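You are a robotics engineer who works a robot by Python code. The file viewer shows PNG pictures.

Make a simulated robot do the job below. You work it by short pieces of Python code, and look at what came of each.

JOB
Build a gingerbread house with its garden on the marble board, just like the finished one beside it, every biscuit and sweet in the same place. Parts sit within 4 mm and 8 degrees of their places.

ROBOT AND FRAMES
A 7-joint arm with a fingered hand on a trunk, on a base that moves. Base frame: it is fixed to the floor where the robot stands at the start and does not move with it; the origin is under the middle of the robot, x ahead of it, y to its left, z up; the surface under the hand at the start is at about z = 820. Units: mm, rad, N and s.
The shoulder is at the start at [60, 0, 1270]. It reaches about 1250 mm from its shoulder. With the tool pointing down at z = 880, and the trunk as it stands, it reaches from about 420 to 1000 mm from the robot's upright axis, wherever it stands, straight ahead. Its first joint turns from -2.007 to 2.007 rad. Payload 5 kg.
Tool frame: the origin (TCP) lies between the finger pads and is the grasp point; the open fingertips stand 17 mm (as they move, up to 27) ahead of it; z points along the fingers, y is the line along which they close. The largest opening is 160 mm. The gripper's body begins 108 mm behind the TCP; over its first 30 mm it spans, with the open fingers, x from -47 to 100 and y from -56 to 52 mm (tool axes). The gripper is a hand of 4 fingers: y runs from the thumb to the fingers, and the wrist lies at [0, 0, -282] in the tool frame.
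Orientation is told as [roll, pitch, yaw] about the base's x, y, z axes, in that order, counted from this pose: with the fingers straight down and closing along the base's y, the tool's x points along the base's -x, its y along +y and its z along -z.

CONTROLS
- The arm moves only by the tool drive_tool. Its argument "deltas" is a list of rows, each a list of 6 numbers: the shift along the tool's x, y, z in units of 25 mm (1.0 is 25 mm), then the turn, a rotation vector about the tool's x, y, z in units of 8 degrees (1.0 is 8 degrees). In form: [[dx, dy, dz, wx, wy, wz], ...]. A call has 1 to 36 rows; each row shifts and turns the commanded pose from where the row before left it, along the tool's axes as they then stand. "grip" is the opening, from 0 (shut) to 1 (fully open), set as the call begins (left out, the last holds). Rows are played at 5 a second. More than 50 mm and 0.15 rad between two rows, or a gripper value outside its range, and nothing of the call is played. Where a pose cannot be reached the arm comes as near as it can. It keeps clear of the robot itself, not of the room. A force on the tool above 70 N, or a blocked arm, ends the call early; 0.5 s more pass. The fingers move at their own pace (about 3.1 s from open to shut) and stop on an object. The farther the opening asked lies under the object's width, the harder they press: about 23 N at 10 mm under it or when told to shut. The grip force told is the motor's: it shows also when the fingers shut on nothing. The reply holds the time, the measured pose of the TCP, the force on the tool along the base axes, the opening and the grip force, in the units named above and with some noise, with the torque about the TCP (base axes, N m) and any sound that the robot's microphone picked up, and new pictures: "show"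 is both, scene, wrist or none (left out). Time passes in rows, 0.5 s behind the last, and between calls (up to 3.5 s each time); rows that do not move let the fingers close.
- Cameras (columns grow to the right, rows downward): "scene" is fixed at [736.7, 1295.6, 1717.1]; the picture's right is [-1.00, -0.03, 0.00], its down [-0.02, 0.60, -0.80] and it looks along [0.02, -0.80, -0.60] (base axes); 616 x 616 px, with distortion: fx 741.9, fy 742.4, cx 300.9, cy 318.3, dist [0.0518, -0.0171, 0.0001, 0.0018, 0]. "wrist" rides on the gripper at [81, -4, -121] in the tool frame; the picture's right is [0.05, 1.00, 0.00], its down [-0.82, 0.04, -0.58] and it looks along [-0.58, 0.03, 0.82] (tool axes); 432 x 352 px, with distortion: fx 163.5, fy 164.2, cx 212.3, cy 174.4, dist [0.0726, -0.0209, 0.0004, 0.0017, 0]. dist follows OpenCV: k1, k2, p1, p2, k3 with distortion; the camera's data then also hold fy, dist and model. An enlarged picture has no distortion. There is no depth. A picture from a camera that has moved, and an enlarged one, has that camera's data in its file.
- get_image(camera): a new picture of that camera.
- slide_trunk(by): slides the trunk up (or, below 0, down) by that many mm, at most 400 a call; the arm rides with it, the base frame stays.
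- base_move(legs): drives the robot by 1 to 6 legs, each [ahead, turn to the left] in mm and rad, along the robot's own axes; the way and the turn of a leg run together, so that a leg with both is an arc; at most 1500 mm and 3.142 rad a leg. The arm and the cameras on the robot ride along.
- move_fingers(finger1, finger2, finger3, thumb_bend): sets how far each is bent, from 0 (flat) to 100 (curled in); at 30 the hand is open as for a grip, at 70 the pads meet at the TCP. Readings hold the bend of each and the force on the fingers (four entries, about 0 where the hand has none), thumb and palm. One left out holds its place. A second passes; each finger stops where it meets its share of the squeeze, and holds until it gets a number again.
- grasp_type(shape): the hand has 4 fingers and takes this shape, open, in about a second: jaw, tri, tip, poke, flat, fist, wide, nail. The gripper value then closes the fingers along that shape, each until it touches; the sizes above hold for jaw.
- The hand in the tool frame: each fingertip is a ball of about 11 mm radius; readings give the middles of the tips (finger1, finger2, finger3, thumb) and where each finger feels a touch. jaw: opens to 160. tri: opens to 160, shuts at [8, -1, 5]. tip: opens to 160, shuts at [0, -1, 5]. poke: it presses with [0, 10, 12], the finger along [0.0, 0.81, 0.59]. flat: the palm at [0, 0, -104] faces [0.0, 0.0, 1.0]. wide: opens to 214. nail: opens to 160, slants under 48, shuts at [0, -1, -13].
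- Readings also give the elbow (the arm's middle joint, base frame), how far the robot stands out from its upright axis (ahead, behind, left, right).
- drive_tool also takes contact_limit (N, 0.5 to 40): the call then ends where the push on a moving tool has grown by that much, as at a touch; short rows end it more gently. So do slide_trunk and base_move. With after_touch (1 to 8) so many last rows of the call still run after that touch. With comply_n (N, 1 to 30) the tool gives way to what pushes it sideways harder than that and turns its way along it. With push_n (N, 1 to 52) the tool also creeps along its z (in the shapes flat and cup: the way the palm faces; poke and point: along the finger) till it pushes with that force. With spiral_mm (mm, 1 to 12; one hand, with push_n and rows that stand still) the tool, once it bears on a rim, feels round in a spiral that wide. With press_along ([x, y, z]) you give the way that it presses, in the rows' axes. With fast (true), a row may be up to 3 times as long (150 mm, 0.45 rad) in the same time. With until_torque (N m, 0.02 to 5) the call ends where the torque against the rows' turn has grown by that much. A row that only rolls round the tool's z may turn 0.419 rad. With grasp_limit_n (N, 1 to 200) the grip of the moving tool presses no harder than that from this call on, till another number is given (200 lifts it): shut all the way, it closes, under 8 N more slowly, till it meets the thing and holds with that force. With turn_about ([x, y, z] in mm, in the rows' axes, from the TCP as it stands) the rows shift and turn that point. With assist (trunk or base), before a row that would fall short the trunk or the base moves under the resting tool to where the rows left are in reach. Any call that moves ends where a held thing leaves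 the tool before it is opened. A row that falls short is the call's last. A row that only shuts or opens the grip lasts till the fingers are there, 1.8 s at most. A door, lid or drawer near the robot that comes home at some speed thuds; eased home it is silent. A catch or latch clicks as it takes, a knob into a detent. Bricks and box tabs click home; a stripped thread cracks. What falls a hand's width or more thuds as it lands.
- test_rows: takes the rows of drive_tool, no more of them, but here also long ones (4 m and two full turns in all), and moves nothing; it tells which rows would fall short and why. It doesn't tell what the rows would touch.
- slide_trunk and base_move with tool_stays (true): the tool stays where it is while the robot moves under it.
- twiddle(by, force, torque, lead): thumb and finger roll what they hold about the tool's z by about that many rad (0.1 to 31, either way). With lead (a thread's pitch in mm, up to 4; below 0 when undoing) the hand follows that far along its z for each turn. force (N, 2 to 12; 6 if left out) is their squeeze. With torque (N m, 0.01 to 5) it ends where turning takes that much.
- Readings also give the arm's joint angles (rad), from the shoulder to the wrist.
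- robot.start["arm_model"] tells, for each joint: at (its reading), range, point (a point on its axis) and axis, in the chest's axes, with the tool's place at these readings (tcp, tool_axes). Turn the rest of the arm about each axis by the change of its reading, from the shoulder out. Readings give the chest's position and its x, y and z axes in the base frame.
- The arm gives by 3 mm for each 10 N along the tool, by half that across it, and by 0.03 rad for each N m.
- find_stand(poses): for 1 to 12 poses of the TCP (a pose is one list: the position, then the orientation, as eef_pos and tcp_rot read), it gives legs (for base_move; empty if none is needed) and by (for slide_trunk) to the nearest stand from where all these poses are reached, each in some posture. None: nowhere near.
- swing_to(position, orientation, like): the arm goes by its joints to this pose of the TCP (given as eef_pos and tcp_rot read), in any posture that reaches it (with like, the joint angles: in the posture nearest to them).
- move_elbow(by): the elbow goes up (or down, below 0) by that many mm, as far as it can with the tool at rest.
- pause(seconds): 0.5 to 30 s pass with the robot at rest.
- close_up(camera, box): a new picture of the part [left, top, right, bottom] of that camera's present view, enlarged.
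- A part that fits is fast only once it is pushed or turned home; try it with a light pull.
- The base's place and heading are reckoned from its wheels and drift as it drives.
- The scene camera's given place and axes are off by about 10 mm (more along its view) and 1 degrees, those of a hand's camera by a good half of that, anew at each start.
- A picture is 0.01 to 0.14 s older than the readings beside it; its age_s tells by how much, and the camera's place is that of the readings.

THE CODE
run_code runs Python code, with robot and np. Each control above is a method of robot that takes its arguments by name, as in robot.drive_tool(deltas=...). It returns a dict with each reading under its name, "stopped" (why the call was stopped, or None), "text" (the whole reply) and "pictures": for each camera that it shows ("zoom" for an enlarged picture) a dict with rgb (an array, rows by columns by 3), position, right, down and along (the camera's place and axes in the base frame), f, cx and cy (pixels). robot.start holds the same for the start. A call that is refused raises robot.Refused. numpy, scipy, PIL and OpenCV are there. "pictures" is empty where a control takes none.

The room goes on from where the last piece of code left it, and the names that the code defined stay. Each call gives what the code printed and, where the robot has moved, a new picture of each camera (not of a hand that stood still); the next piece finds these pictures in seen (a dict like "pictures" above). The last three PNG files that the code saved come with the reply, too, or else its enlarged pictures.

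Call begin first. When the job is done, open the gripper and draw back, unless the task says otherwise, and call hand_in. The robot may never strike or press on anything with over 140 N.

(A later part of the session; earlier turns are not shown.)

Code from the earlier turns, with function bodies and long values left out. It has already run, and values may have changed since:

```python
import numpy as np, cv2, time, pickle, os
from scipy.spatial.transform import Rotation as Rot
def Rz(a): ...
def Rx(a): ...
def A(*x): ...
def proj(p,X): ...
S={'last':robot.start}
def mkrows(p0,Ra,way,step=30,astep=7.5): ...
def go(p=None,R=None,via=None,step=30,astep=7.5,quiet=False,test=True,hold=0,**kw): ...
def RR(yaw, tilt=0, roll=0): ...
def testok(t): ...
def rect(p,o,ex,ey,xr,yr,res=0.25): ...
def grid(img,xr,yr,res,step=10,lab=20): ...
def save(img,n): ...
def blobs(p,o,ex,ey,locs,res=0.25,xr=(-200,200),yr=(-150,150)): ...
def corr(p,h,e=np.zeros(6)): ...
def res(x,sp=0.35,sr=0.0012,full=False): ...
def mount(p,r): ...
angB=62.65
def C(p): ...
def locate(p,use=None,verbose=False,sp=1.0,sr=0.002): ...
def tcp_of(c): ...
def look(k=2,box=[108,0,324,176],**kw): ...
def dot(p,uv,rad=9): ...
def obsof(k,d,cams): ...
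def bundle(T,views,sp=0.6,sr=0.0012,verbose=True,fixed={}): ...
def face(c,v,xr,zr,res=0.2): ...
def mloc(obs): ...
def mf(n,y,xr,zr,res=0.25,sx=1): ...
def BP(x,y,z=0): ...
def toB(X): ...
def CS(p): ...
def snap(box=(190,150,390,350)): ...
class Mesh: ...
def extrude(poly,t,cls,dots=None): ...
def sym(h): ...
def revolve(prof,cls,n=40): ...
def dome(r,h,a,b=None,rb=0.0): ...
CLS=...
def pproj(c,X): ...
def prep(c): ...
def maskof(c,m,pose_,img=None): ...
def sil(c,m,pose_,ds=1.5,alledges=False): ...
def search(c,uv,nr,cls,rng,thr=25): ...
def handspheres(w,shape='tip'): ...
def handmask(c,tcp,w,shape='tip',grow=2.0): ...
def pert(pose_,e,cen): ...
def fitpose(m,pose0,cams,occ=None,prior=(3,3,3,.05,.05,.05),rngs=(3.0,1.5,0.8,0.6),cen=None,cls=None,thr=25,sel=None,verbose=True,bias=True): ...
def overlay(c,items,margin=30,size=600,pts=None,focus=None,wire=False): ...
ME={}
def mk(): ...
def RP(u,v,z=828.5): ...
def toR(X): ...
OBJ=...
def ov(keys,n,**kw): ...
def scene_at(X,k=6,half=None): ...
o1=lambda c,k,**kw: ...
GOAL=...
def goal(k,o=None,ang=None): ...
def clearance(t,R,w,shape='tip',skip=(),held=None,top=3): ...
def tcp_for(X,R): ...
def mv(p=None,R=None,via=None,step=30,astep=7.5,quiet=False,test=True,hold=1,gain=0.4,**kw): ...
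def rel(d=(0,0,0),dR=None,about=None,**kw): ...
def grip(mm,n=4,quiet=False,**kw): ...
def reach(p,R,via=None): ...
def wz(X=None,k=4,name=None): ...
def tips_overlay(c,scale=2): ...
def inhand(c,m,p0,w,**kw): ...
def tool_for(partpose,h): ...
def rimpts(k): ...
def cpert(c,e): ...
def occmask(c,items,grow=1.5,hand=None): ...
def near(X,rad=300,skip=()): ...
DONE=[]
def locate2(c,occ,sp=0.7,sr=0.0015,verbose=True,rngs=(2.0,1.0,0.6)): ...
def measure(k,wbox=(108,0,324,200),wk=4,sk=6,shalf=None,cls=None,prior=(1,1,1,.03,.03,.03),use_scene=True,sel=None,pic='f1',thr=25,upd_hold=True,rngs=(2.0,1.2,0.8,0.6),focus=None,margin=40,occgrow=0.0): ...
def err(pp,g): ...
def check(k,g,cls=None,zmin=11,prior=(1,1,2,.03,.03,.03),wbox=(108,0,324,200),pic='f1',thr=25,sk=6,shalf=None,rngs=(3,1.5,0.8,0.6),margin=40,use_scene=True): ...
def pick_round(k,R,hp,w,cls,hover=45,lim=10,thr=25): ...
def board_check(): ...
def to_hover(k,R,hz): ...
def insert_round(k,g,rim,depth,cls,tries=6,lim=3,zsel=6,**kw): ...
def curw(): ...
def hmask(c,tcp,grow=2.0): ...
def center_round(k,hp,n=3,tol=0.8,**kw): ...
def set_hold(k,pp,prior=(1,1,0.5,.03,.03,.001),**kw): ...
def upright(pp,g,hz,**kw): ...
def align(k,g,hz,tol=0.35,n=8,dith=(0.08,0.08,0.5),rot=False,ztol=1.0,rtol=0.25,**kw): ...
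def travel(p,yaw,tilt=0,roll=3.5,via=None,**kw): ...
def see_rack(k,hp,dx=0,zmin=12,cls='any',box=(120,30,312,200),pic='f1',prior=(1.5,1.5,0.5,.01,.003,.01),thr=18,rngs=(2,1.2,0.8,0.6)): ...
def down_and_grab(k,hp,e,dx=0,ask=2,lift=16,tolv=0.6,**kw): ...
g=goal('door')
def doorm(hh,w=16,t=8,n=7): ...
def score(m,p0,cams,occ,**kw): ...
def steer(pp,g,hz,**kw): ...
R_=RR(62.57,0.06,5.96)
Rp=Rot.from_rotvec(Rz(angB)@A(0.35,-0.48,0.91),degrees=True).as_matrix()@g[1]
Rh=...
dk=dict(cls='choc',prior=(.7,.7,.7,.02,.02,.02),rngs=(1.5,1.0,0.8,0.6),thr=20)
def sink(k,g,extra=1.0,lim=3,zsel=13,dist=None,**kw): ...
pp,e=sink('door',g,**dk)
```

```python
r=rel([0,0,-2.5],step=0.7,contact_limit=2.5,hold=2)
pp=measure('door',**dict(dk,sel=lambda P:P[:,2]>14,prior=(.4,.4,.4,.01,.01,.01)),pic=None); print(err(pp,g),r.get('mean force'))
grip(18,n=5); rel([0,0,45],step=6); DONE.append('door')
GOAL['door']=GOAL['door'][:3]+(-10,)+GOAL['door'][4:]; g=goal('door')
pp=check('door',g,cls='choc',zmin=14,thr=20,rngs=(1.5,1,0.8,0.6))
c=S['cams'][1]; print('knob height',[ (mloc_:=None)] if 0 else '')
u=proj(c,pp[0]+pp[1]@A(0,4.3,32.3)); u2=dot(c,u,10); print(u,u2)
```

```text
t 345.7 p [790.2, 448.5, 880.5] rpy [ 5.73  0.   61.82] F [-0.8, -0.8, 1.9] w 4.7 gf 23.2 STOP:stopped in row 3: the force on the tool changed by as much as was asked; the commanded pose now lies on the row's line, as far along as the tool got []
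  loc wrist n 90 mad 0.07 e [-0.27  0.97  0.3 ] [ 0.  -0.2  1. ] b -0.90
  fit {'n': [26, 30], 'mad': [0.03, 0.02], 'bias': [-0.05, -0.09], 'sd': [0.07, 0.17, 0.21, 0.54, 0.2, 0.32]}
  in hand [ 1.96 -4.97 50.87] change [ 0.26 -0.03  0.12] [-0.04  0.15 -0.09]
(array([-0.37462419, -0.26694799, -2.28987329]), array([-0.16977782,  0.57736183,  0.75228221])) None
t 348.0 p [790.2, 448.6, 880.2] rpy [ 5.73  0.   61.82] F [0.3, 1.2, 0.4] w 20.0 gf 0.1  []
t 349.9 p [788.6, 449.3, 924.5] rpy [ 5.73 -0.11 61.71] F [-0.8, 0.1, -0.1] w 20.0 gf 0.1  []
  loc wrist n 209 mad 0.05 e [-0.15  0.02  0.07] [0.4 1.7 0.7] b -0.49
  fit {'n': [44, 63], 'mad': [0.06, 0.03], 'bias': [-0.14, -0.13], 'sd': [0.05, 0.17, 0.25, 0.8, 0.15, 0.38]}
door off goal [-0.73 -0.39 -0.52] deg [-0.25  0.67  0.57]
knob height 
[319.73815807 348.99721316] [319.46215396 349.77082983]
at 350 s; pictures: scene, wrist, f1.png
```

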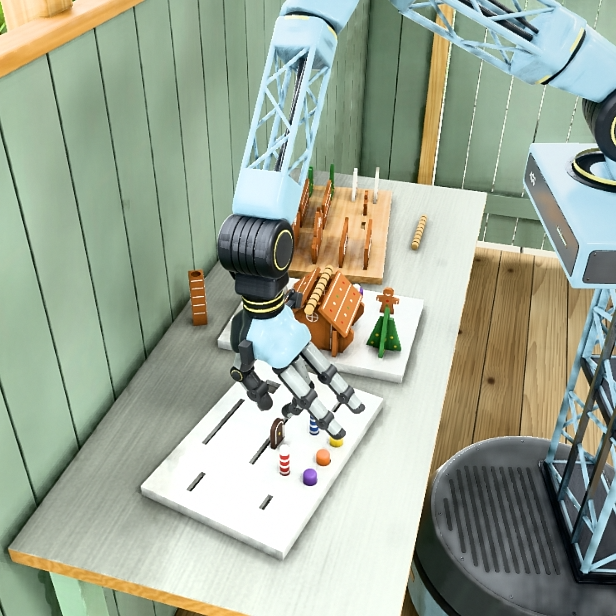

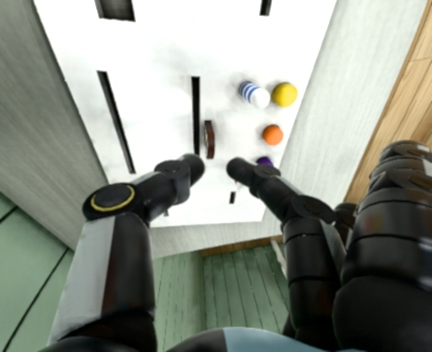

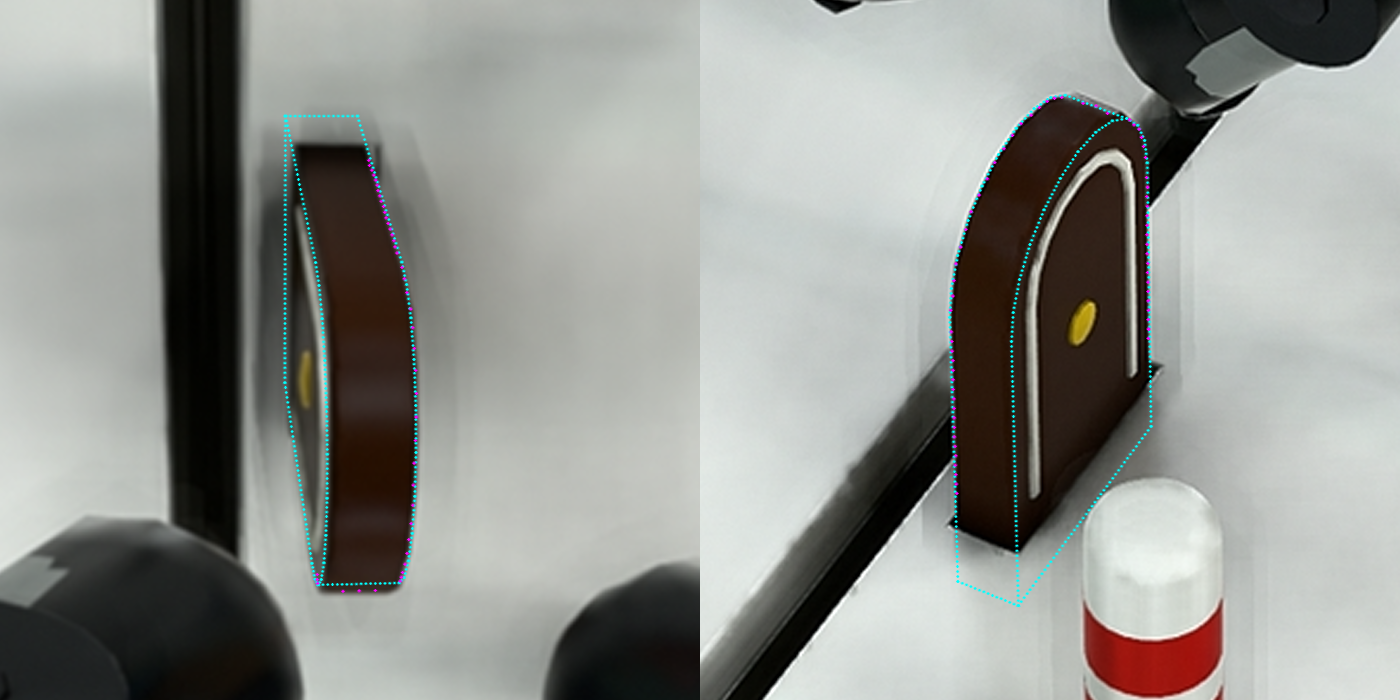

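```python
ME['gable']=extrude([(x,z+10) for x,z in sym([(60,-10),(60,0),(79,32),(79,50),(71.5,57),(65.6,51.2),(52.6,64.2),(52.6,32),(43.4,32),(43.4,73.4),(14.5,102.3),(8.5,102.3),(8.5,94.5)])],8,'brown')
ME['wall']=extrude(sym([(40.4,0),(40.4,33),(49.6,33),(49.6,0),(67,0),(67,63)]),8,'brown')
ME['roof']=extrude(sym([(67,0),(67,72)]),8,'brown')
ME['man']=extrude(sym([(14,0),(14,10),(10.5,34),(22.5,34),(22.5,43),(6,47),(10,53),(10,61),(4.5,67)]),8,'brown')
ME['tlo']=extrude(sym([(20,0),(20,11),(34,11),(13,80),(4.6,80),(4.6,45)]),8,'green')
ME['tup']=extrude(sym([(4.6,36),(4.6,0),(34,0),(8.5,83),(0,92)]),8,'green')
for kk in('g3','g4','w1','w2','r3','r4','man','Wup','Wlo','Gup','Glo'): OBJ[kk][1]=(OBJ[kk][1][0]*[1,1,0]+A(0,0,828.5),OBJ[kk][1][1])
for kk in('door','gF','gB','man','Wlo','Glo'): GOAL[kk]=GOAL[kk][:3]+(-10,)+GOAL[kk][4:]
def to_rack(k,hp,dx=0,yaw=-277.45,tilt=0,roll=6,w=20,hover=50):
    R=RR(yaw,tilt,roll); p=OBJ[k][1]; t=tcp_for(p[0]+p[1]@A(dx,0,hp),R); print('clear',clearance(t,R,w,skip=[k],top=4))
    p0=S['cmd'][0]; mv([p0[0],p0[1],max(1050,p0[2])],quiet=True,grip=w/160)
    travel([t[0],t[1],1050],yaw,tilt,roll,via=[[720,120,1060]])
    mv(t+A(0,0,hover),R,hold=2)
k='man'; hp=56
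to_rack(k,hp); pp,e=see_rack(k,hp,pic='f2')
r=down_and_grab(k,hp,e)
```

```text
clear [(24.4, 'r3', 1), (28.8, 'rack', 1), (44.1, 'table', 1), (49.7, 'Wlo', 1)]
t 359.2 p [656.0, -147.2, 1053.6] rpy [5.4400e+00 1.1000e-01 1.6742e+02] F [0.0, -0.4, -0.7] w 21.4 gf 0.1  []
t 362.1 p [609.4, -343.1, 1048.4] rpy [ 6.07 -0.23 82.74] F [0.1, 0.8, 0.6] w 21.4 gf 0.0  []
   joints [0.365, 0.744, -0.689, 1.869, 0.525, 0.808, 1.93] elbow [565.2, -10.0, 1635.0]
t 363.5 p [608.8, -345.7, 938.7] rpy [ 6.07 -0.17 83.02] F [0.2, 0.1, 0.4] w 21.4 gf 0.1  []
  fit {'n': [56], 'mad': [0.12], 'bias': [-0.09], 'sd': [0.06, 0.24, 0.48, 0.45, 0.14, 0.23]}
man seen off [0.03 0.69 0.03] [0.02 0.27 0.38] pinch off (u,v,z) [-0.76 -2.64 49.34] tool yaw [ 5.980e+00 -4.000e-02  8.297e+01]
t 366.2 p [604.8, -342.7, 888.5] rpy [ 5.9  -0.11 82.45] F [-0.5, -0.1, -0.4] w 21.4 gf 0.1  []
  fit {'n': [54], 'mad': [0.1], 'bias': [-0.1], 'sd': [0.05, 0.3, 0.44, 0.47, 0.14, 0.27]}
man seen off [-0.3   0.3  -0.14] [ 0.03  0.24 -0.06] pinch off (u,v,z) [ 1.19  0.64 -1.1 ] tool yaw [ 5.930e+00 -5.000e-02  8.245e+01]
  fit {'n': [55], 'mad': [0.08], 'bias': [-0.09], 'sd': [0.05, 0.34, 0.45, 0.49, 0.14, 0.3]}
man seen off [0.22 2.36 0.02] [ 0.08  0.23 -0.02] pinch off (u,v,z) [-0.7   0.78 -0.25] tool yaw [ 6.06 -0.17 82.43]
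  fit {'n': [55], 'mad': [0.09], 'bias': [-0.07], 'sd': [0.06, 0.32, 0.44, 0.48, 0.14, 0.29]}
man seen off [-0.27  0.28 -0.04] [0.03 0.21 0.18] pinch off (u,v,z) [-0.6  -0.28 -0.54] tool yaw [ 5.95 -0.23 82.46]
t 370.0 p [605.2, -344.6, 889.4] rpy [ 5.9  -0.11 82.45] F [-0.6, 0.1, -0.1] w 5.7 gf 23.3  []
[0.0, 19.4, 0.0, 0.1, 19.3, 0.1] [None, [0.1, 2.9, 4.6], None, [0.4, -5.2, 3.6]] [18.0, 70.0, 27.0, 68.0] [0.02, -0.14, 0.12]
  fit {'n': [20], 'mad': [0.03], 'bias': [0.04], 'sd': [0.18, 0.29, 0.42, 0.77, 0.17, 0.55]}
man seen off [ 0.33 -0.24  0.18] [-0.01  0.15  0.26] pinch off (u,v,z) [-1.15  0.18 -0.66] tool yaw [ 5.93 -0.23 82.47]
hold [-0.78 -5.9  60.03]
t 372.0 p [605.6, -344.6, 904.1] rpy [ 5.9  -0.11 82.33] F [0.8, 0.5, -0.3] w 5.7 gf 22.8  []
[0.0, 19.4, 0.0, 0.0, 19.4, 0.0] [None, [-0.3, 3.2, 5.4], None, [0.0, -4.6, 3.6]]
at 372 s; pictures: scene, wrist, f2.png, f1.png
```

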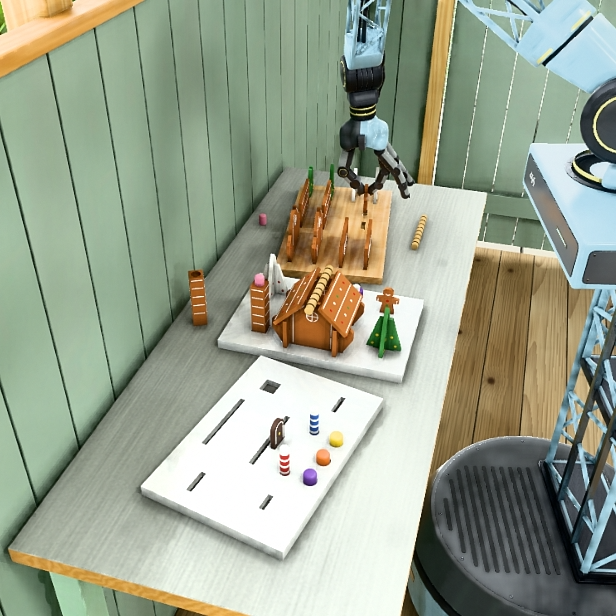

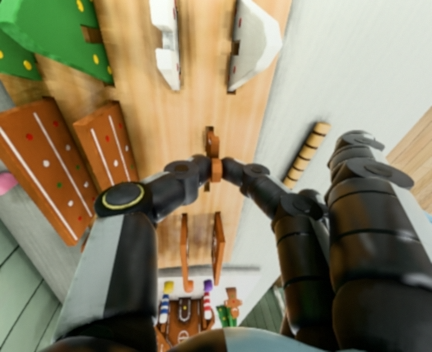

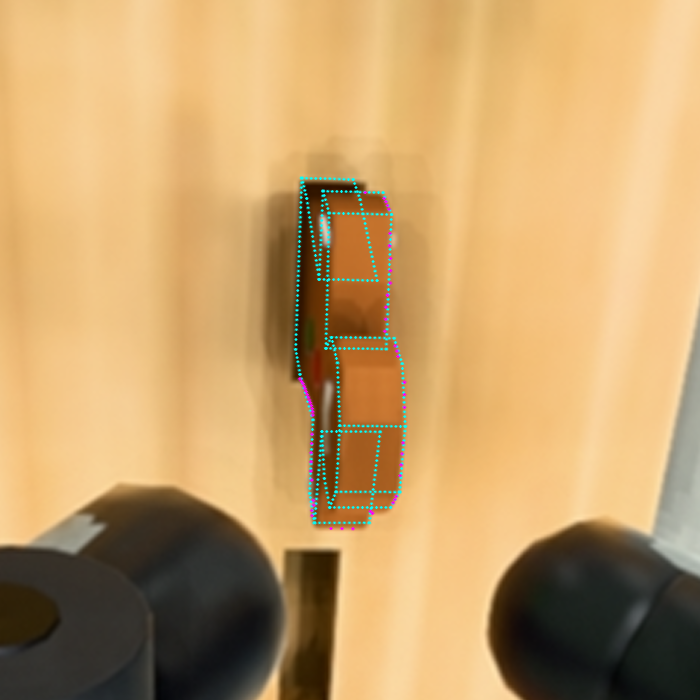

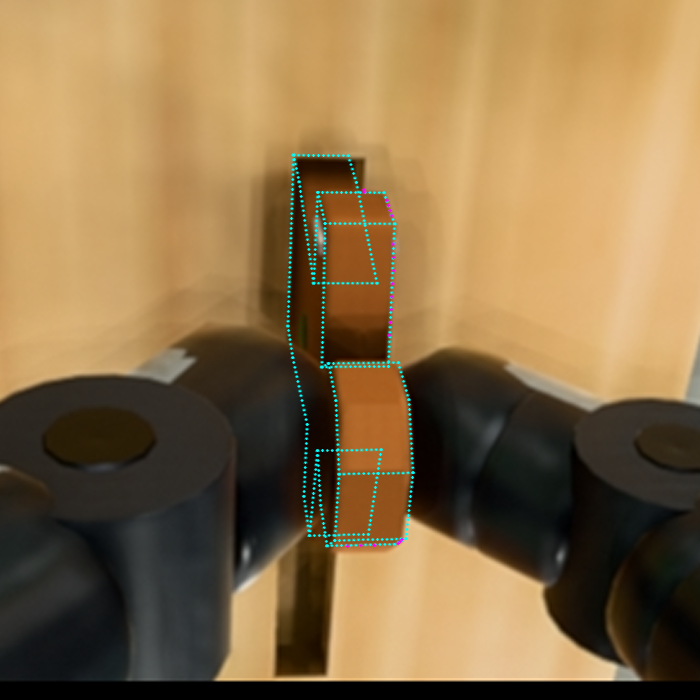

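```python
def carry(p,yaw,roll=6,tilt=0,z=1070):
    p0=S['cmd'][0]; mv([p0[0],p0[1],z],quiet=True)
    travel([p[0],p[1],z],yaw,tilt,roll,via=[[720,120,z]]); mv(p,hold=2)
def faceview(k,pp,c,xr,zr,res=0.12):
    sg=np.sign((c['position']-pp[0])@pp[1][:,1]); m=ME[OBJ[k][0]]
    im=grid(rect(c,pp[0]+sg*m.t/2*pp[1][:,1],pp[1][:,0],pp[1][:,2],xr,zr,res),xr,zr,res,step=5,lab=10)
    P=np.c_[(m.poly[:,0]-xr[0])/res,(zr[1]-m.poly[:,1])/res]
    for q in P: cv2.circle(im,(int(round(q[0])),int(round(q[1]))),2,(255,0,255),-1)
    return im
carry([870,520,950],-150)
bk=dict(cls='brown',rngs=(3,1.5,0.8,0.6))
pp=measure('man',prior=(2,2,2,.03,.03,.03),**bk); print(Rot.from_matrix(pp[1]).as_euler('xyz',degrees=True))
save(faceview('man',pp,S['cams'][1],(-35,35),(-8,75)),'f2')
```

```text
t 381.2 p [867.3, 522.8, 1068.0] rpy [   6.02    0.17 -150.11] F [0.7, -0.9, 0.0] w 5.7 gf 22.7  []
   joints [-0.705, 0.737, -0.175, 1.593, 0.014, 0.819, 1.6] elbow [522.3, 381.6, 1631.4]
t 382.6 p [867.8, 519.1, 948.7] rpy [   6.02    0.17 -150.23] F [-0.4, 0.3, 0.1] w 5.7 gf 23.0  []
  loc wrist n 267 mad 0.06 e [-0.82  1.63  0.05] [-0.5 -0.7 -1.1] b -0.36
  fit {'n': [44, 59], 'mad': [0.02, 0.09], 'bias': [-0.34, 0.05], 'sd': [0.1, 0.11, 0.1, 0.21, 0.18, 0.3]}
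  in hand [ 0.61 -6.21 58.09] change [ 1.39 -0.31 -1.93] [0.39 0.23 0.1 ]
[  -0.18039662    0.95307933 -149.79205825]
at 383 s; pictures: scene, wrist, f1.png, f2.png
```

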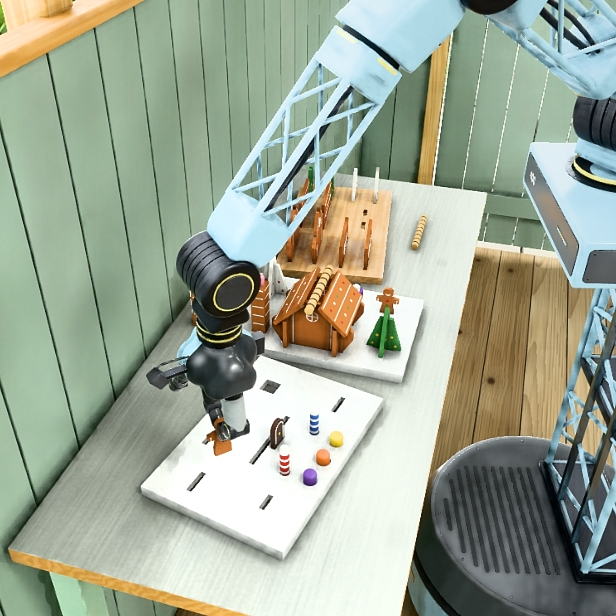

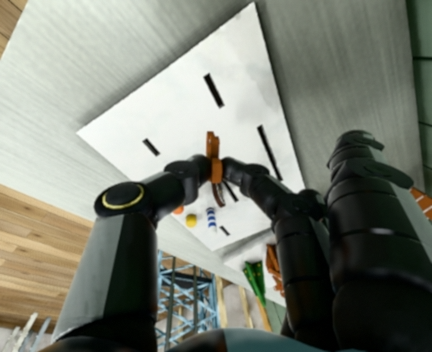

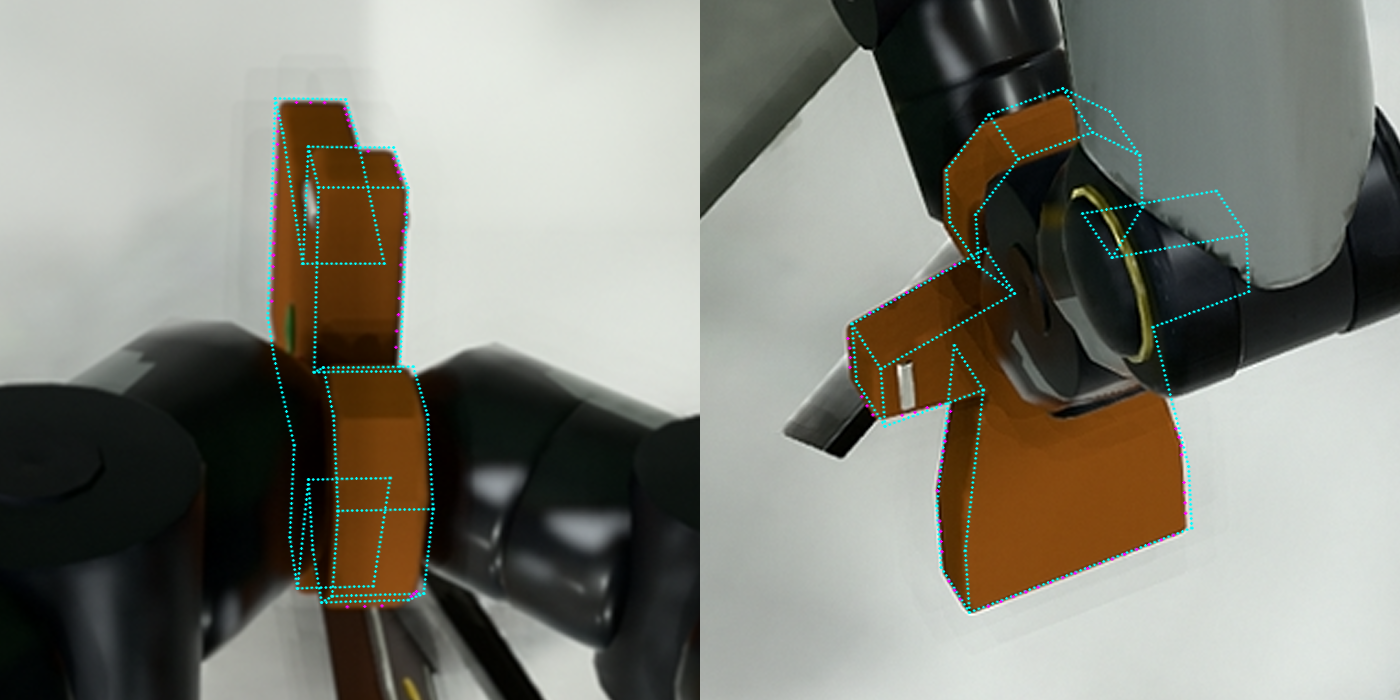

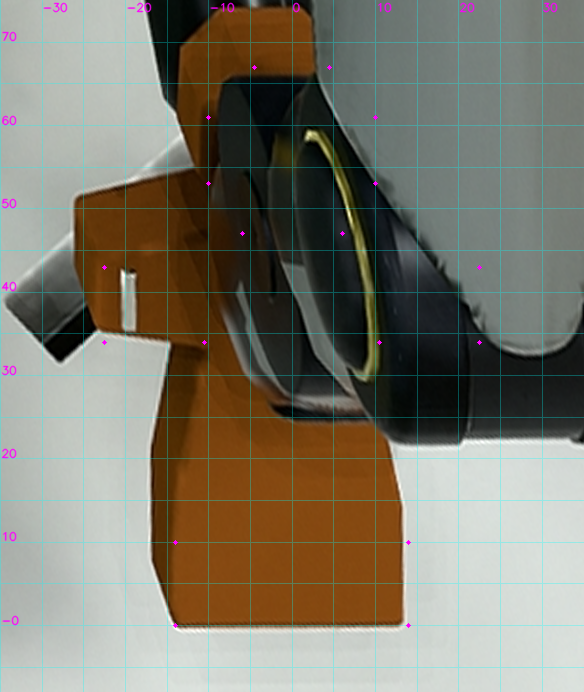

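```python
ME['man']=extrude(sym([(13.9,0),(13.9,14),(10,33.6),(22.8,35),(22.8,43),(6,46.5),(9.8,53),(9.8,61),(4.5,66.3)]),8,'brown')
k='man'; g=goal(k); R=RR(62.65,0,6); h=S['hold'][1]; t=g[0]+A(0,0,30)-R@h[0]
mv([868,520,1000],quiet=True); travel([t[0],t[1],1000],62.65,0,6); mv(t,hold=2)
bk=dict(cls='brown',prior=(.7,.7,.7,.02,.02,.02),rngs=(2,1.2,0.8,0.6))
pp=measure(k,**bk); print(err(pp,g)); steer(pp,g,14,step=10)
pp=align(k,g,11.7,tol=0.35,n=8,rot=True,rtol=0.6,dith=(0.08,0.08,0.15),**bk)
```

```text
t 389.9 p [802.1, 571.5, 1002.0] rpy [ 5.960e+00 -6.000e-02  6.268e+01] F [0.1, -0.2, -0.4] w 5.7 gf 22.6  []
   joints [-0.045, 1.018, 0.876, 1.641, -0.803, 0.939, -1.48] elbow [676.9, 199.2, 1531.4]
t 391.2 p [801.1, 573.5, 917.0] rpy [ 6.02  0.   62.51] F [-0.3, 0.5, 0.5] w 6.0 gf 23.0  []
  loc wrist n 119 mad 0.05 e [-0.44 -0.27  0.4 ] [0.9 1.7 0.2] b -0.28
  fit {'n': [43, 60], 'mad': [0.1, 0.09], 'bias': [-0.05, 0.08], 'sd': [0.08, 0.09, 0.11, 0.2, 0.17, 0.23]}
  in hand [ 0.31 -6.11 57.68] change [-0.3   0.11 -0.41] [-0.   -1.25 -1.14]
(array([ 1.54190212,  0.76891087, 29.7029197 ]), array([-0.25578759, -0.73400444,  1.05971967]))
t 392.0 p [801.6, 570.8, 902.9] rpy [ 6.42  0.92 61.76] F [0.3, -0.3, 0.5] w 6.0 gf 22.9  []
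man err [-0.55 -0.49 15.07] rot [0.42 0.07 0.11] [0.09, 0.07] [46, 58]
man err [ 0.74  0.75 11.74] rot [-0.26 -0.29  0.01] [0.1, 0.06] [43, 58]
man err [ 0.12 -0.89 11.52] rot [-0.21 -0.25  0.01] [0.09, 0.07] [43, 58]
man err [ 0.43 -0.84 11.81] rot [ 0.09 -0.36 -0.23] [0.05, 0.05] [43, 57]
man err [-0.24  0.23 11.94] rot [ 0.39 -0.   -0.12] [0.09, 0.06] [46, 57]
  loc wrist n 81 mad 0.03 e [-0.88 -0.07  0.55] [ 0.9  1.3 -0.8] b -0.16
  fit {'n': [46, 57], 'mad': [0.09, 0.06], 'bias': [0.02, -0.0], 'sd': [0.07, 0.08, 0.1, 0.2, 0.16, 0.21]}
  in hand [-0.34 -6.   57.65] change [ 0.11 -0.14  0.23] [ 0.22  0.21 -0.1 ]
at 394 s; pictures: scene, wrist, f1.png
```

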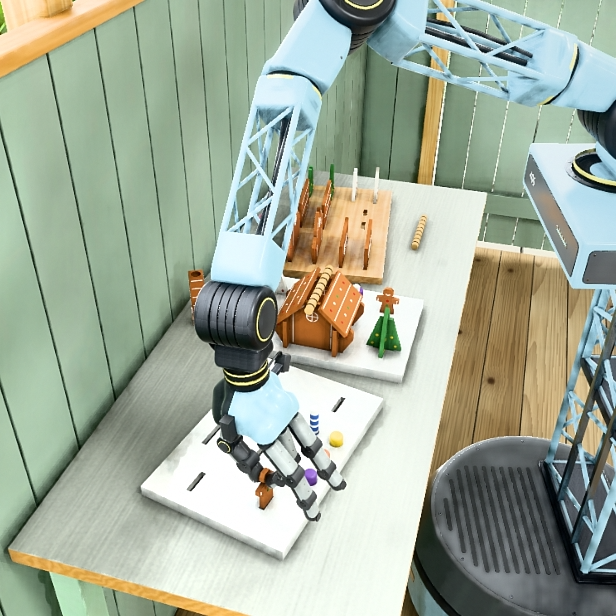

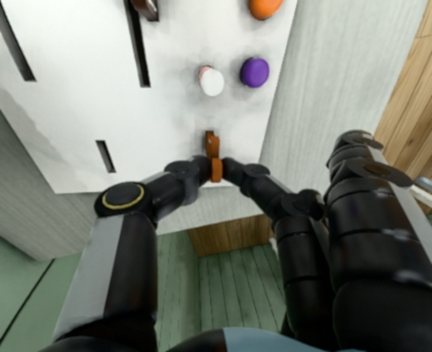

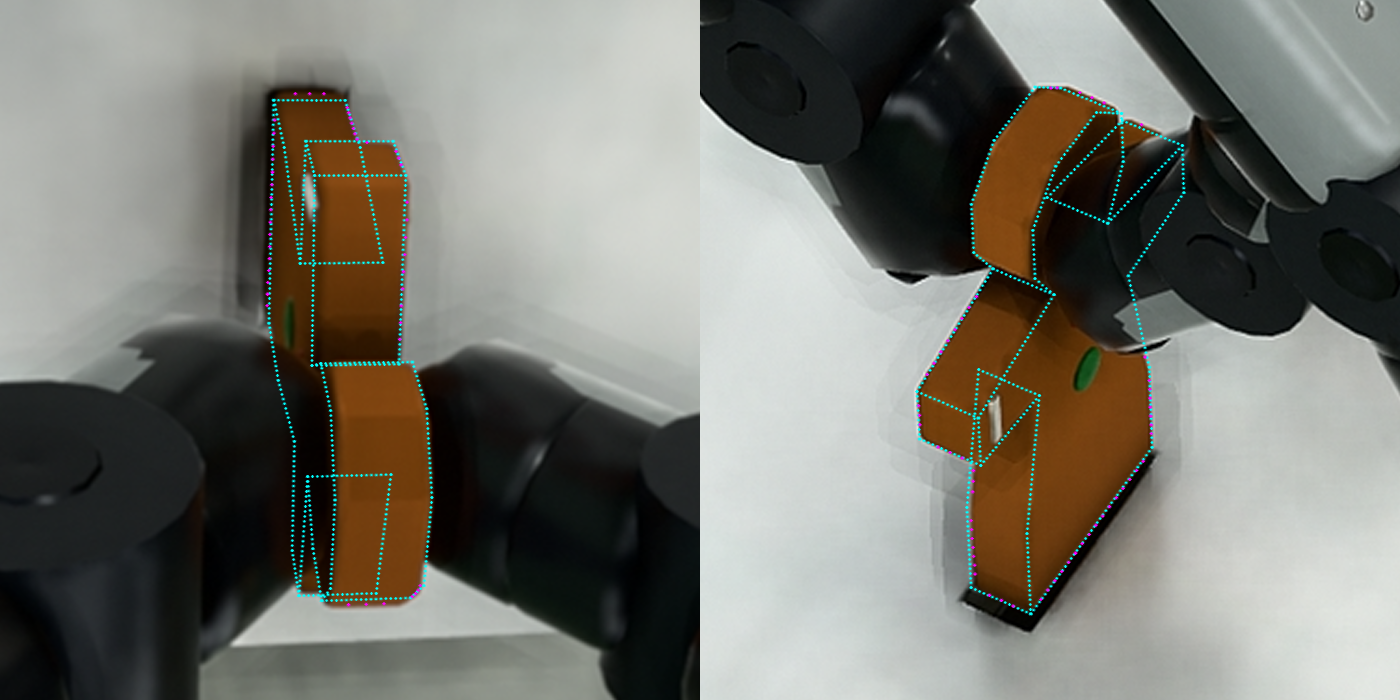

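```python
bk2=dict(cls='brown',prior=(1,1,1,.01,.01,.01),rngs=(2,1.5,1.0,0.8),sel=lambda P:P[:,2]<30)
pp=measure(k,**bk2); print(err(pp,g))
pp=align(k,g,11.5,tol=0.35,n=8,rot=True,rtol=0.8,dith=(0.08,0.08,0.15),**bk2)
```

```text
loc wrist n 81 mad 0.03 e [-0.88 -0.07  0.55] [ 0.9  1.3 -0.8] b -0.17
  fit {'n': [26, 38], 'mad': [0.06, 0.04], 'bias': [-0.08, -0.22], 'sd': [0.23, 0.34, 0.26, 0.51, 0.41, 0.35]}
  in hand [ 0.24 -6.23 58.62] change [ 0.57 -0.23  0.98] [-0.11  0.1   0.08]
(array([-0.83864794,  0.12064538, 10.95317304]), array([ 0.50240319,  0.10679567, -0.19974842]))
man err [-0.88  0.11 10.87] rot [ 0.59  0.12 -0.28] [0.05, 0.03] [26, 38]
man err [-0.2  -0.38 11.6 ] rot [-0.1   0.35 -0.21] [0.03, 0.04] [26, 37]
man err [ 0.03 -0.33 11.46] rot [-0.05  0.28  0.25] [0.06, 0.04] [26, 37]
  loc wrist n 81 mad 0.03 e [-0.77 -0.18  0.34] [ 1.3  0.2 -1.2] b -0.15
  fit {'n': [26, 37], 'mad': [0.06, 0.04], 'bias': [-0.12, -0.24], 'sd': [0.24, 0.33, 0.25, 0.51, 0.42, 0.34]}
  in hand [ 0.44 -6.19 58.67] change [ 0.08 -0.02 -0.05] [ 0.09 -0.08 -0.  ]
at 396 s; pictures: scene, wrist, f1.png
```

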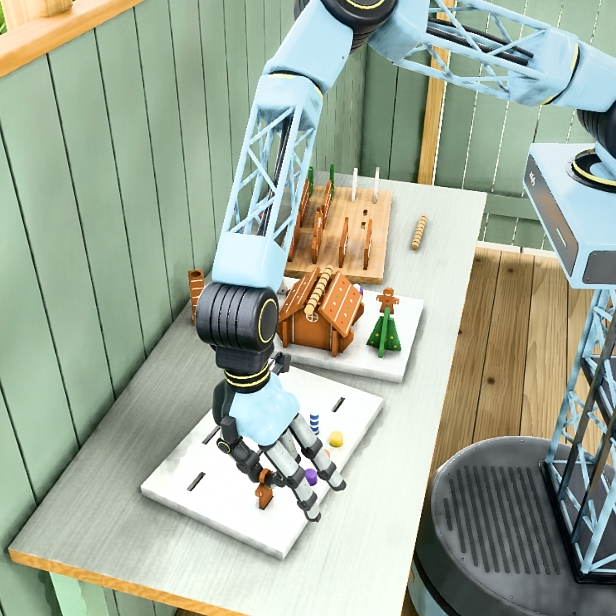

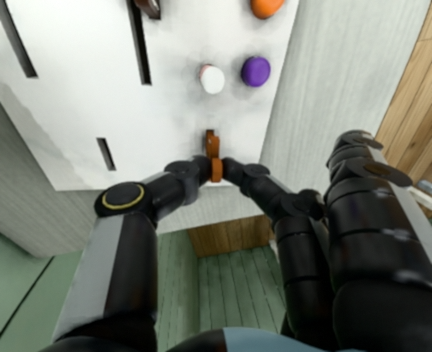

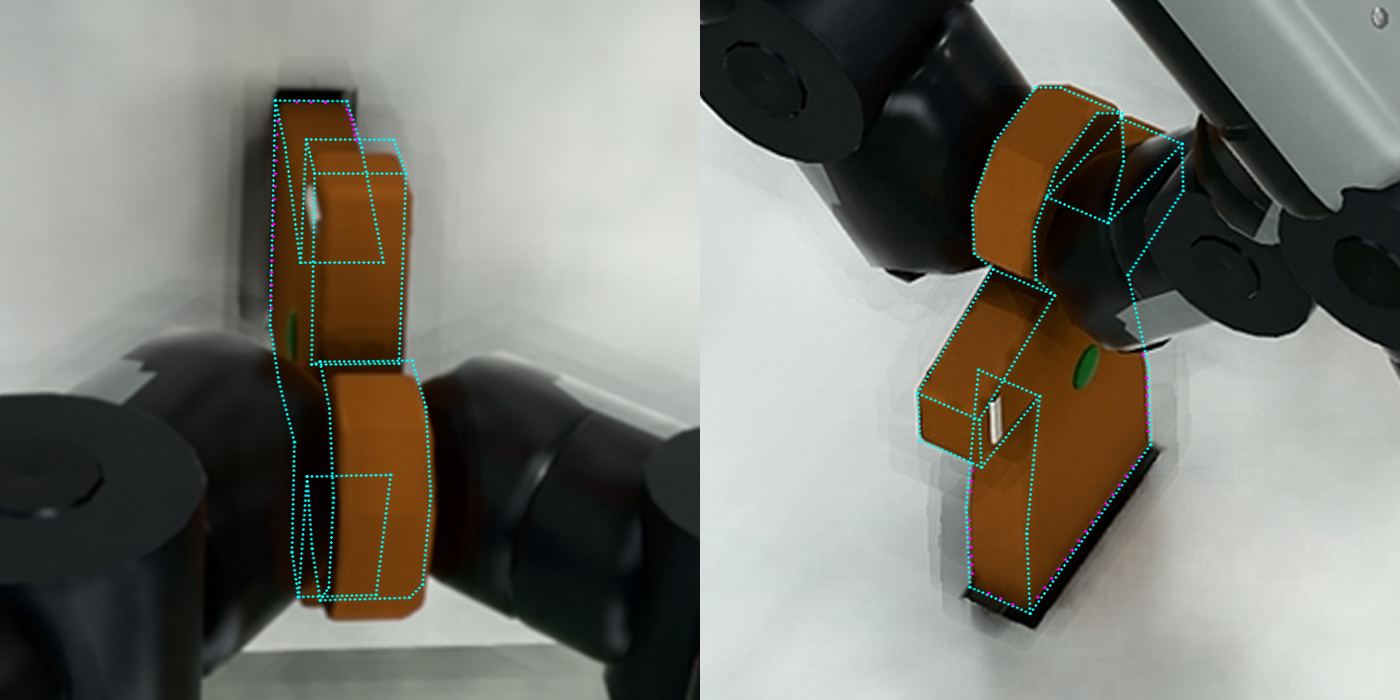

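```python
ME['man']=extrude(sym([(13.9,0),(13.9,14),(10,34.4),(22.8,35.8),(22.8,43.8),(6,47.3),(9.8,54),(9.8,62),(4.5,67.5)]),8,'brown')
pp,e=sink(k,g,extra=1.0,**bk)
if e[2]<1.5:
    grip(18,n=5); rel([0,0,45],step=6); DONE.append(k); pp=check(k,g,cls='brown',zmin=13,pic='f2',rngs=(2,1.2,0.8,0.6))
```

```text
t 397.9 p [802.6, 572.3, 889.6] rpy [ 5.79  1.09 62.22] F [-0.6, -0.8, 1.3] w 6.1 gf 23.1 STOP:stopped in row 9: the force on the tool changed by as much as was asked; the commanded pose now lies on the row's line, as far along as the tool got []
  loc wrist n 66 mad 0.03 e [ 0.15 -0.56  0.01] [ 0.6 -0.4  0.1] b -0.16
  fit {'n': [19, 26], 'mad': [0.08, 0.05], 'bias': [0.01, 0.07], 'sd': [0.08, 0.14, 0.15, 0.39, 0.28, 0.27]}
  in hand [ 0.37 -5.78 58.3 ] change [-0.07  0.41 -0.37] [-0.09  0.39 -0.01]
=> err [0.47 0.84 1.05] rot [-0.02  0.65  0.28] F [-0.6, -0.8, 1.3] T [0.01, 0.01, -0.03] [0.1, 20.5, 0.0, 0.0, 20.6, 0.0]
t 399.9 p [802.7, 572.4, 889.3] rpy [ 5.79  1.09 62.22] F [0.0, 0.1, 0.0] w 18.8 gf 0.1  []
t 401.9 p [801.3, 571.7, 934.1] rpy [ 5.79  1.09 62.22] F [-0.1, -0.2, -0.8] w 18.8 gf 0.1  []
  loc wrist n 125 mad 0.04 e [ 0.35 -0.36 -0.71] [ 0.1 -0.7 -1.2] b -0.24
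  fit {'n': [50, 60], 'mad': [0.11, 0.1], 'bias': [-0.17, -0.12], 'sd': [0.03, 0.08, 0.12, 0.29, 0.16, 0.23]}
man off goal [1.13 0.37 0.8 ] deg [ 0.06 -1.04  0.28]
at 402 s; pictures: scene, wrist, f1.png, f2.png
```

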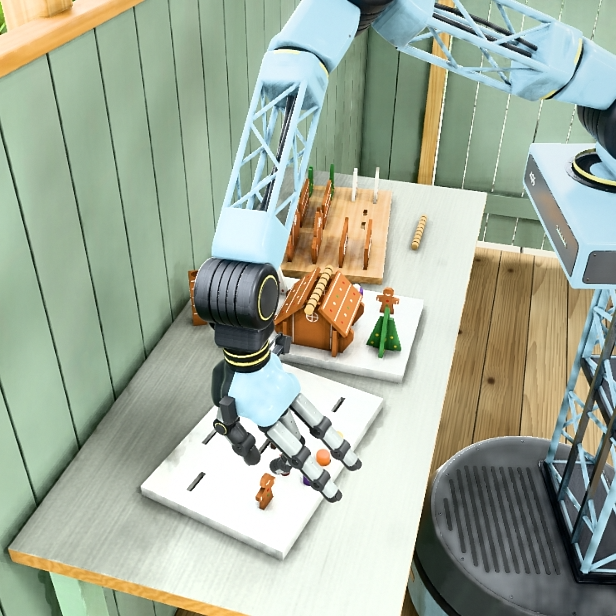

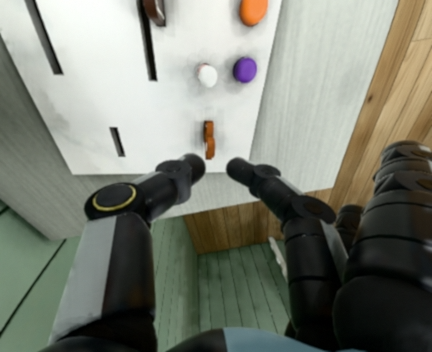

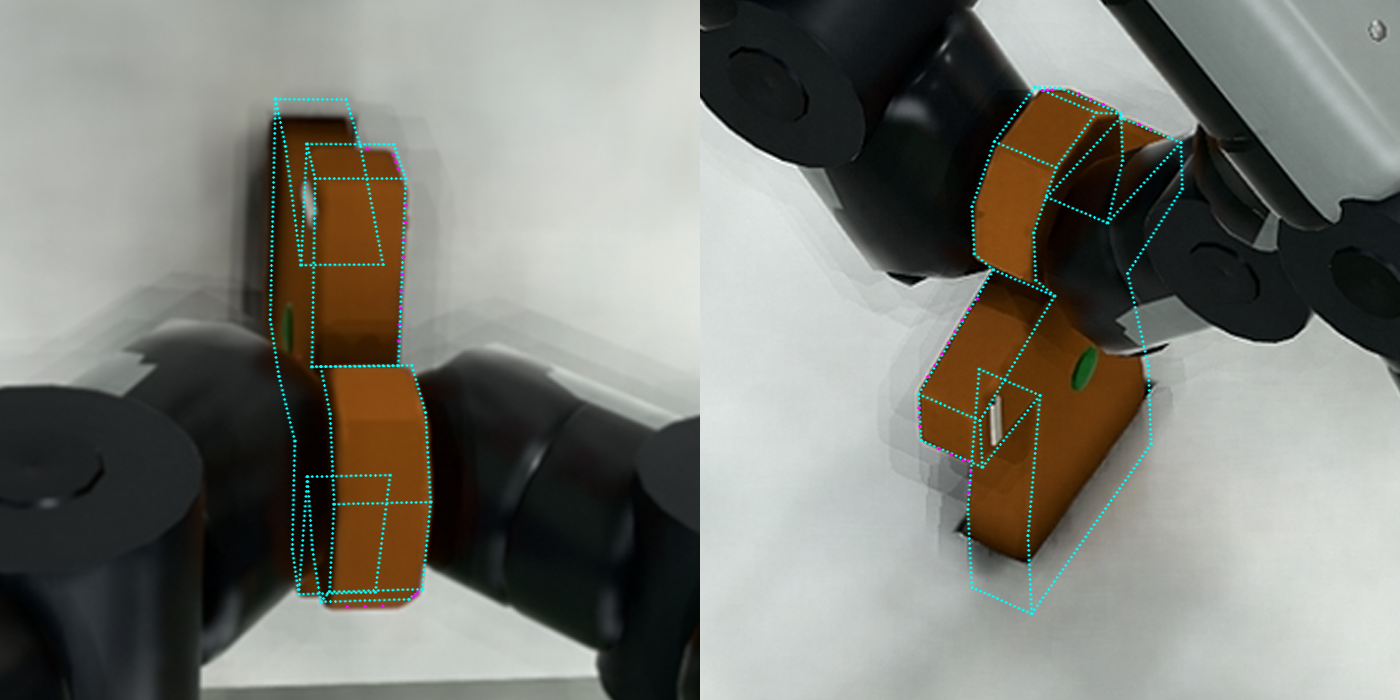

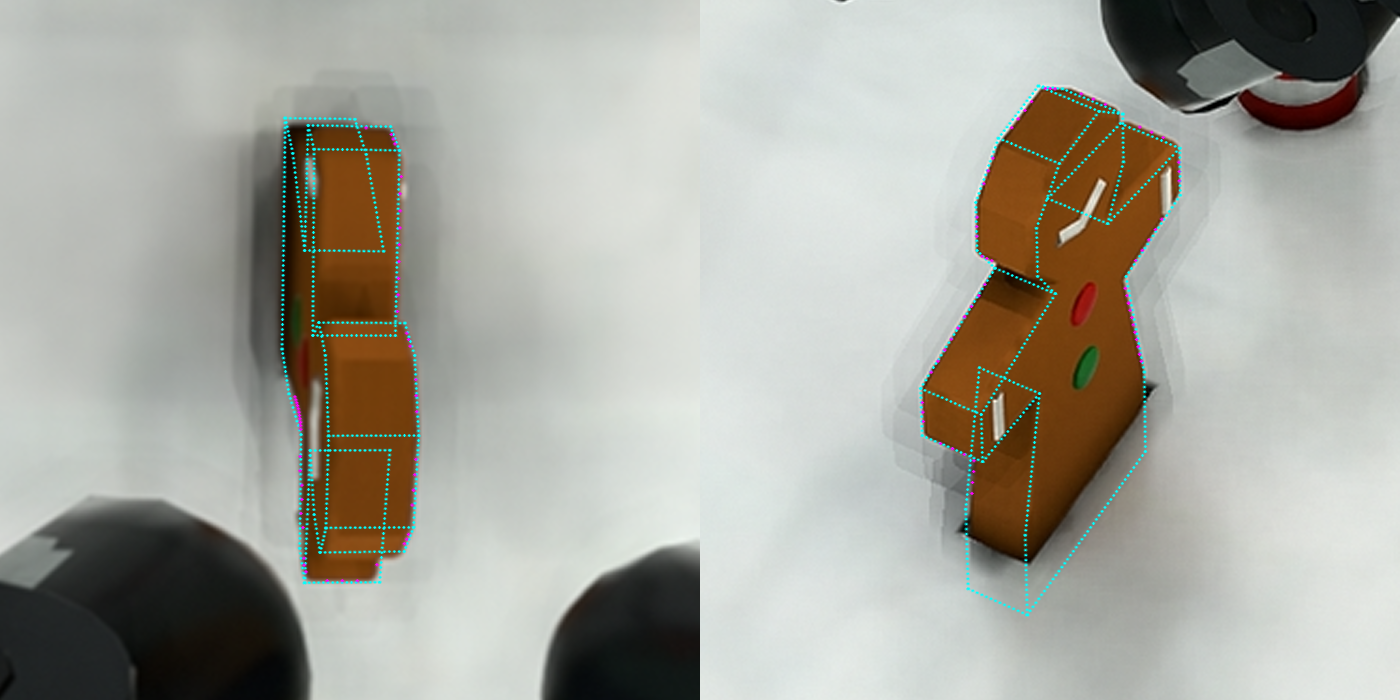

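```python
k='g3'; hp=95
to_rack(k,hp,yaw=-97.45,w=18)
pp,e=see_rack(k,hp,box=(120,0,312,260),prior=(1.5,1.5,0.5,.01,.003,.005))
```

```text
clear [(4.6, 'g4', 0), (30.0, 'w2', 1), (67.9, 'rack', 1), (69.6, 'r4', 6)]
t 409.5 p [722.9, -162.0, 1046.0] rpy [  6.02  -0.11 -97.4 ] F [-0.7, -0.2, -0.3] w 18.8 gf 0.0  []
   joints [0.799, 0.525, 0.262, 2.101, -0.201, 0.442, -0.283] elbow [442.1, -50.3, 1699.1]
t 410.6 p [722.8, -162.6, 977.4] rpy [  6.02   0.   -97.46] F [-0.5, 0.5, -0.5] w 18.8 gf 0.1  []
  fit {'n': [165], 'mad': [0.09], 'bias': [-0.36], 'sd': [0.08, 0.07, 0.28, 0.17, 0.07, 0.07]}
g3 seen off [-0.79  0.53 -0.19] [ 0.08 -0.17  0.03] pinch off (u,v,z) [2.000e-02 6.800e-01 4.995e+01] tool yaw [ 5.940e+00  2.000e-02 -9.741e+01]
at 411 s; pictures: scene, wrist, f1.png
```

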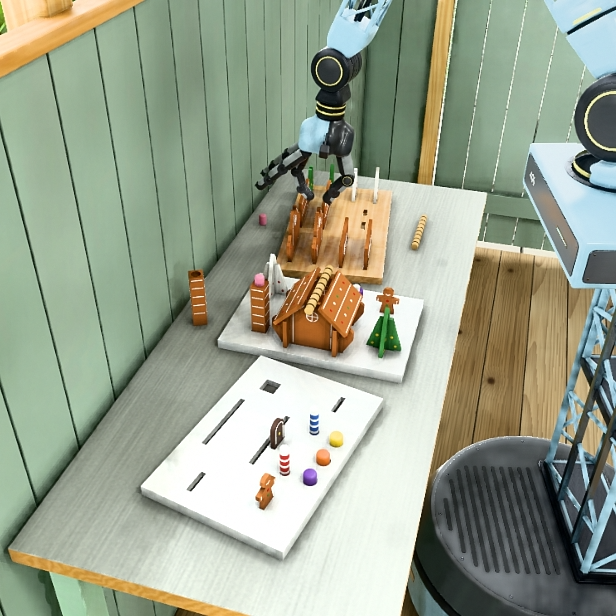

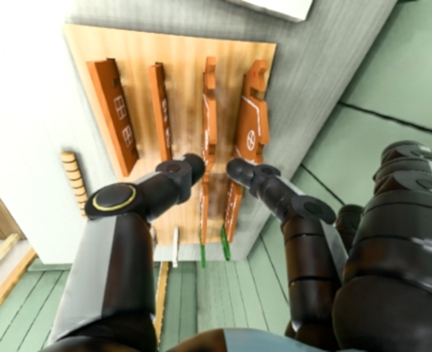

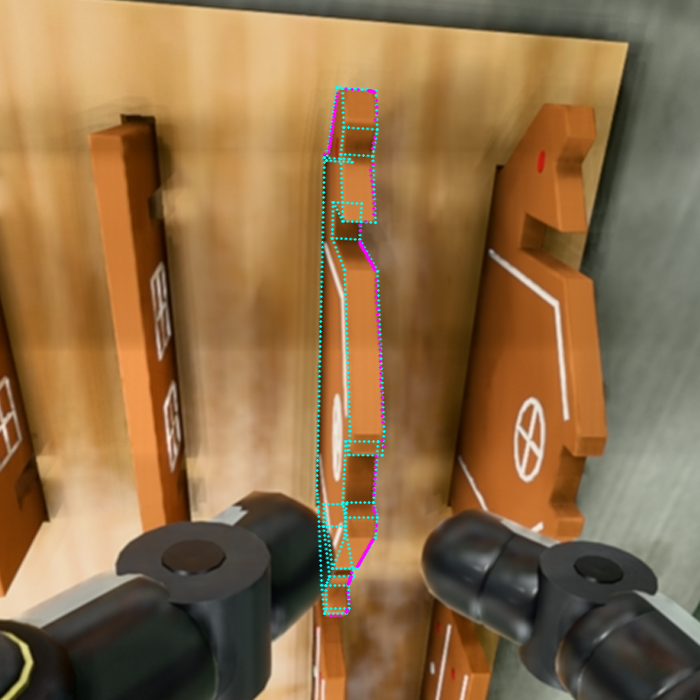

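```python
gk=dict(box=(120,0,312,260),prior=(1.5,1.5,0.5,.01,.003,.005))
r=down_and_grab(k,hp,e,**gk)
```

```text
t 413.3 p [725.6, -162.3, 926.7] rpy [  6.02   0.   -97.4 ] F [0.9, -0.7, -0.2] w 18.8 gf 0.0  []
  fit {'n': [166], 'mad': [0.06], 'bias': [-0.3], 'sd': [0.04, 0.07, 0.16, 0.11, 0.08, 0.04]}
g3 seen off [-1.24 -0.09 -0.51] [-0.05 -0.01 -0.18] pinch off (u,v,z) [ 0.04 -1.01 -0.84] tool yaw [ 5.980e+00 -3.000e-02 -9.741e+01]
  fit {'n': [162], 'mad': [0.07], 'bias': [-0.31], 'sd': [0.04, 0.06, 0.14, 0.13, 0.08, 0.03]}
g3 seen off [-0.27 -0.26  0.22] [-0.05 -0.09 -0.13] pinch off (u,v,z) [-0.21 -0.07  0.12] tool yaw [ 6.060e+00 -7.000e-02 -9.739e+01]
t 416.6 p [724.5, -163.4, 927.8] rpy [  6.02   0.   -97.4 ] F [-0.7, -0.6, -0.1] w 6.2 gf 23.1  []
[0.0, 19.3, 0.0, 0.0, 19.3, 0.0] [None, [0.7, 4.0, 3.7], None, [0.1, -4.1, 3.6]] [25.0, 70.0, 27.0, 69.0] [0.1, -0.05, 0.05]
  fit {'n': [158], 'mad': [0.06], 'bias': [-0.33], 'sd': [0.04, 0.06, 0.13, 0.12, 0.07, 0.04]}
g3 seen off [-0.46 -1.08  1.4 ] [-0.29 -0.   -0.18] pinch off (u,v,z) [-0.24  0.18 -1.27] tool yaw [ 6.050e+00 -7.000e-02 -9.738e+01]
hold [ 0.36 -9.22 98.28]
t 418.8 p [723.6, -163.0, 944.5] rpy [  6.02   0.   -97.4 ] F [-0.8, 0.3, -1.1] w 6.2 gf 22.5  []
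[0.0, 19.3, 0.0, 0.0, 19.3, 0.1] [None, [-0.3, 4.3, 4.6], None, [-0.6, -4.1, 4.0]]
at 419 s; pictures: scene, wrist, f1.png
```

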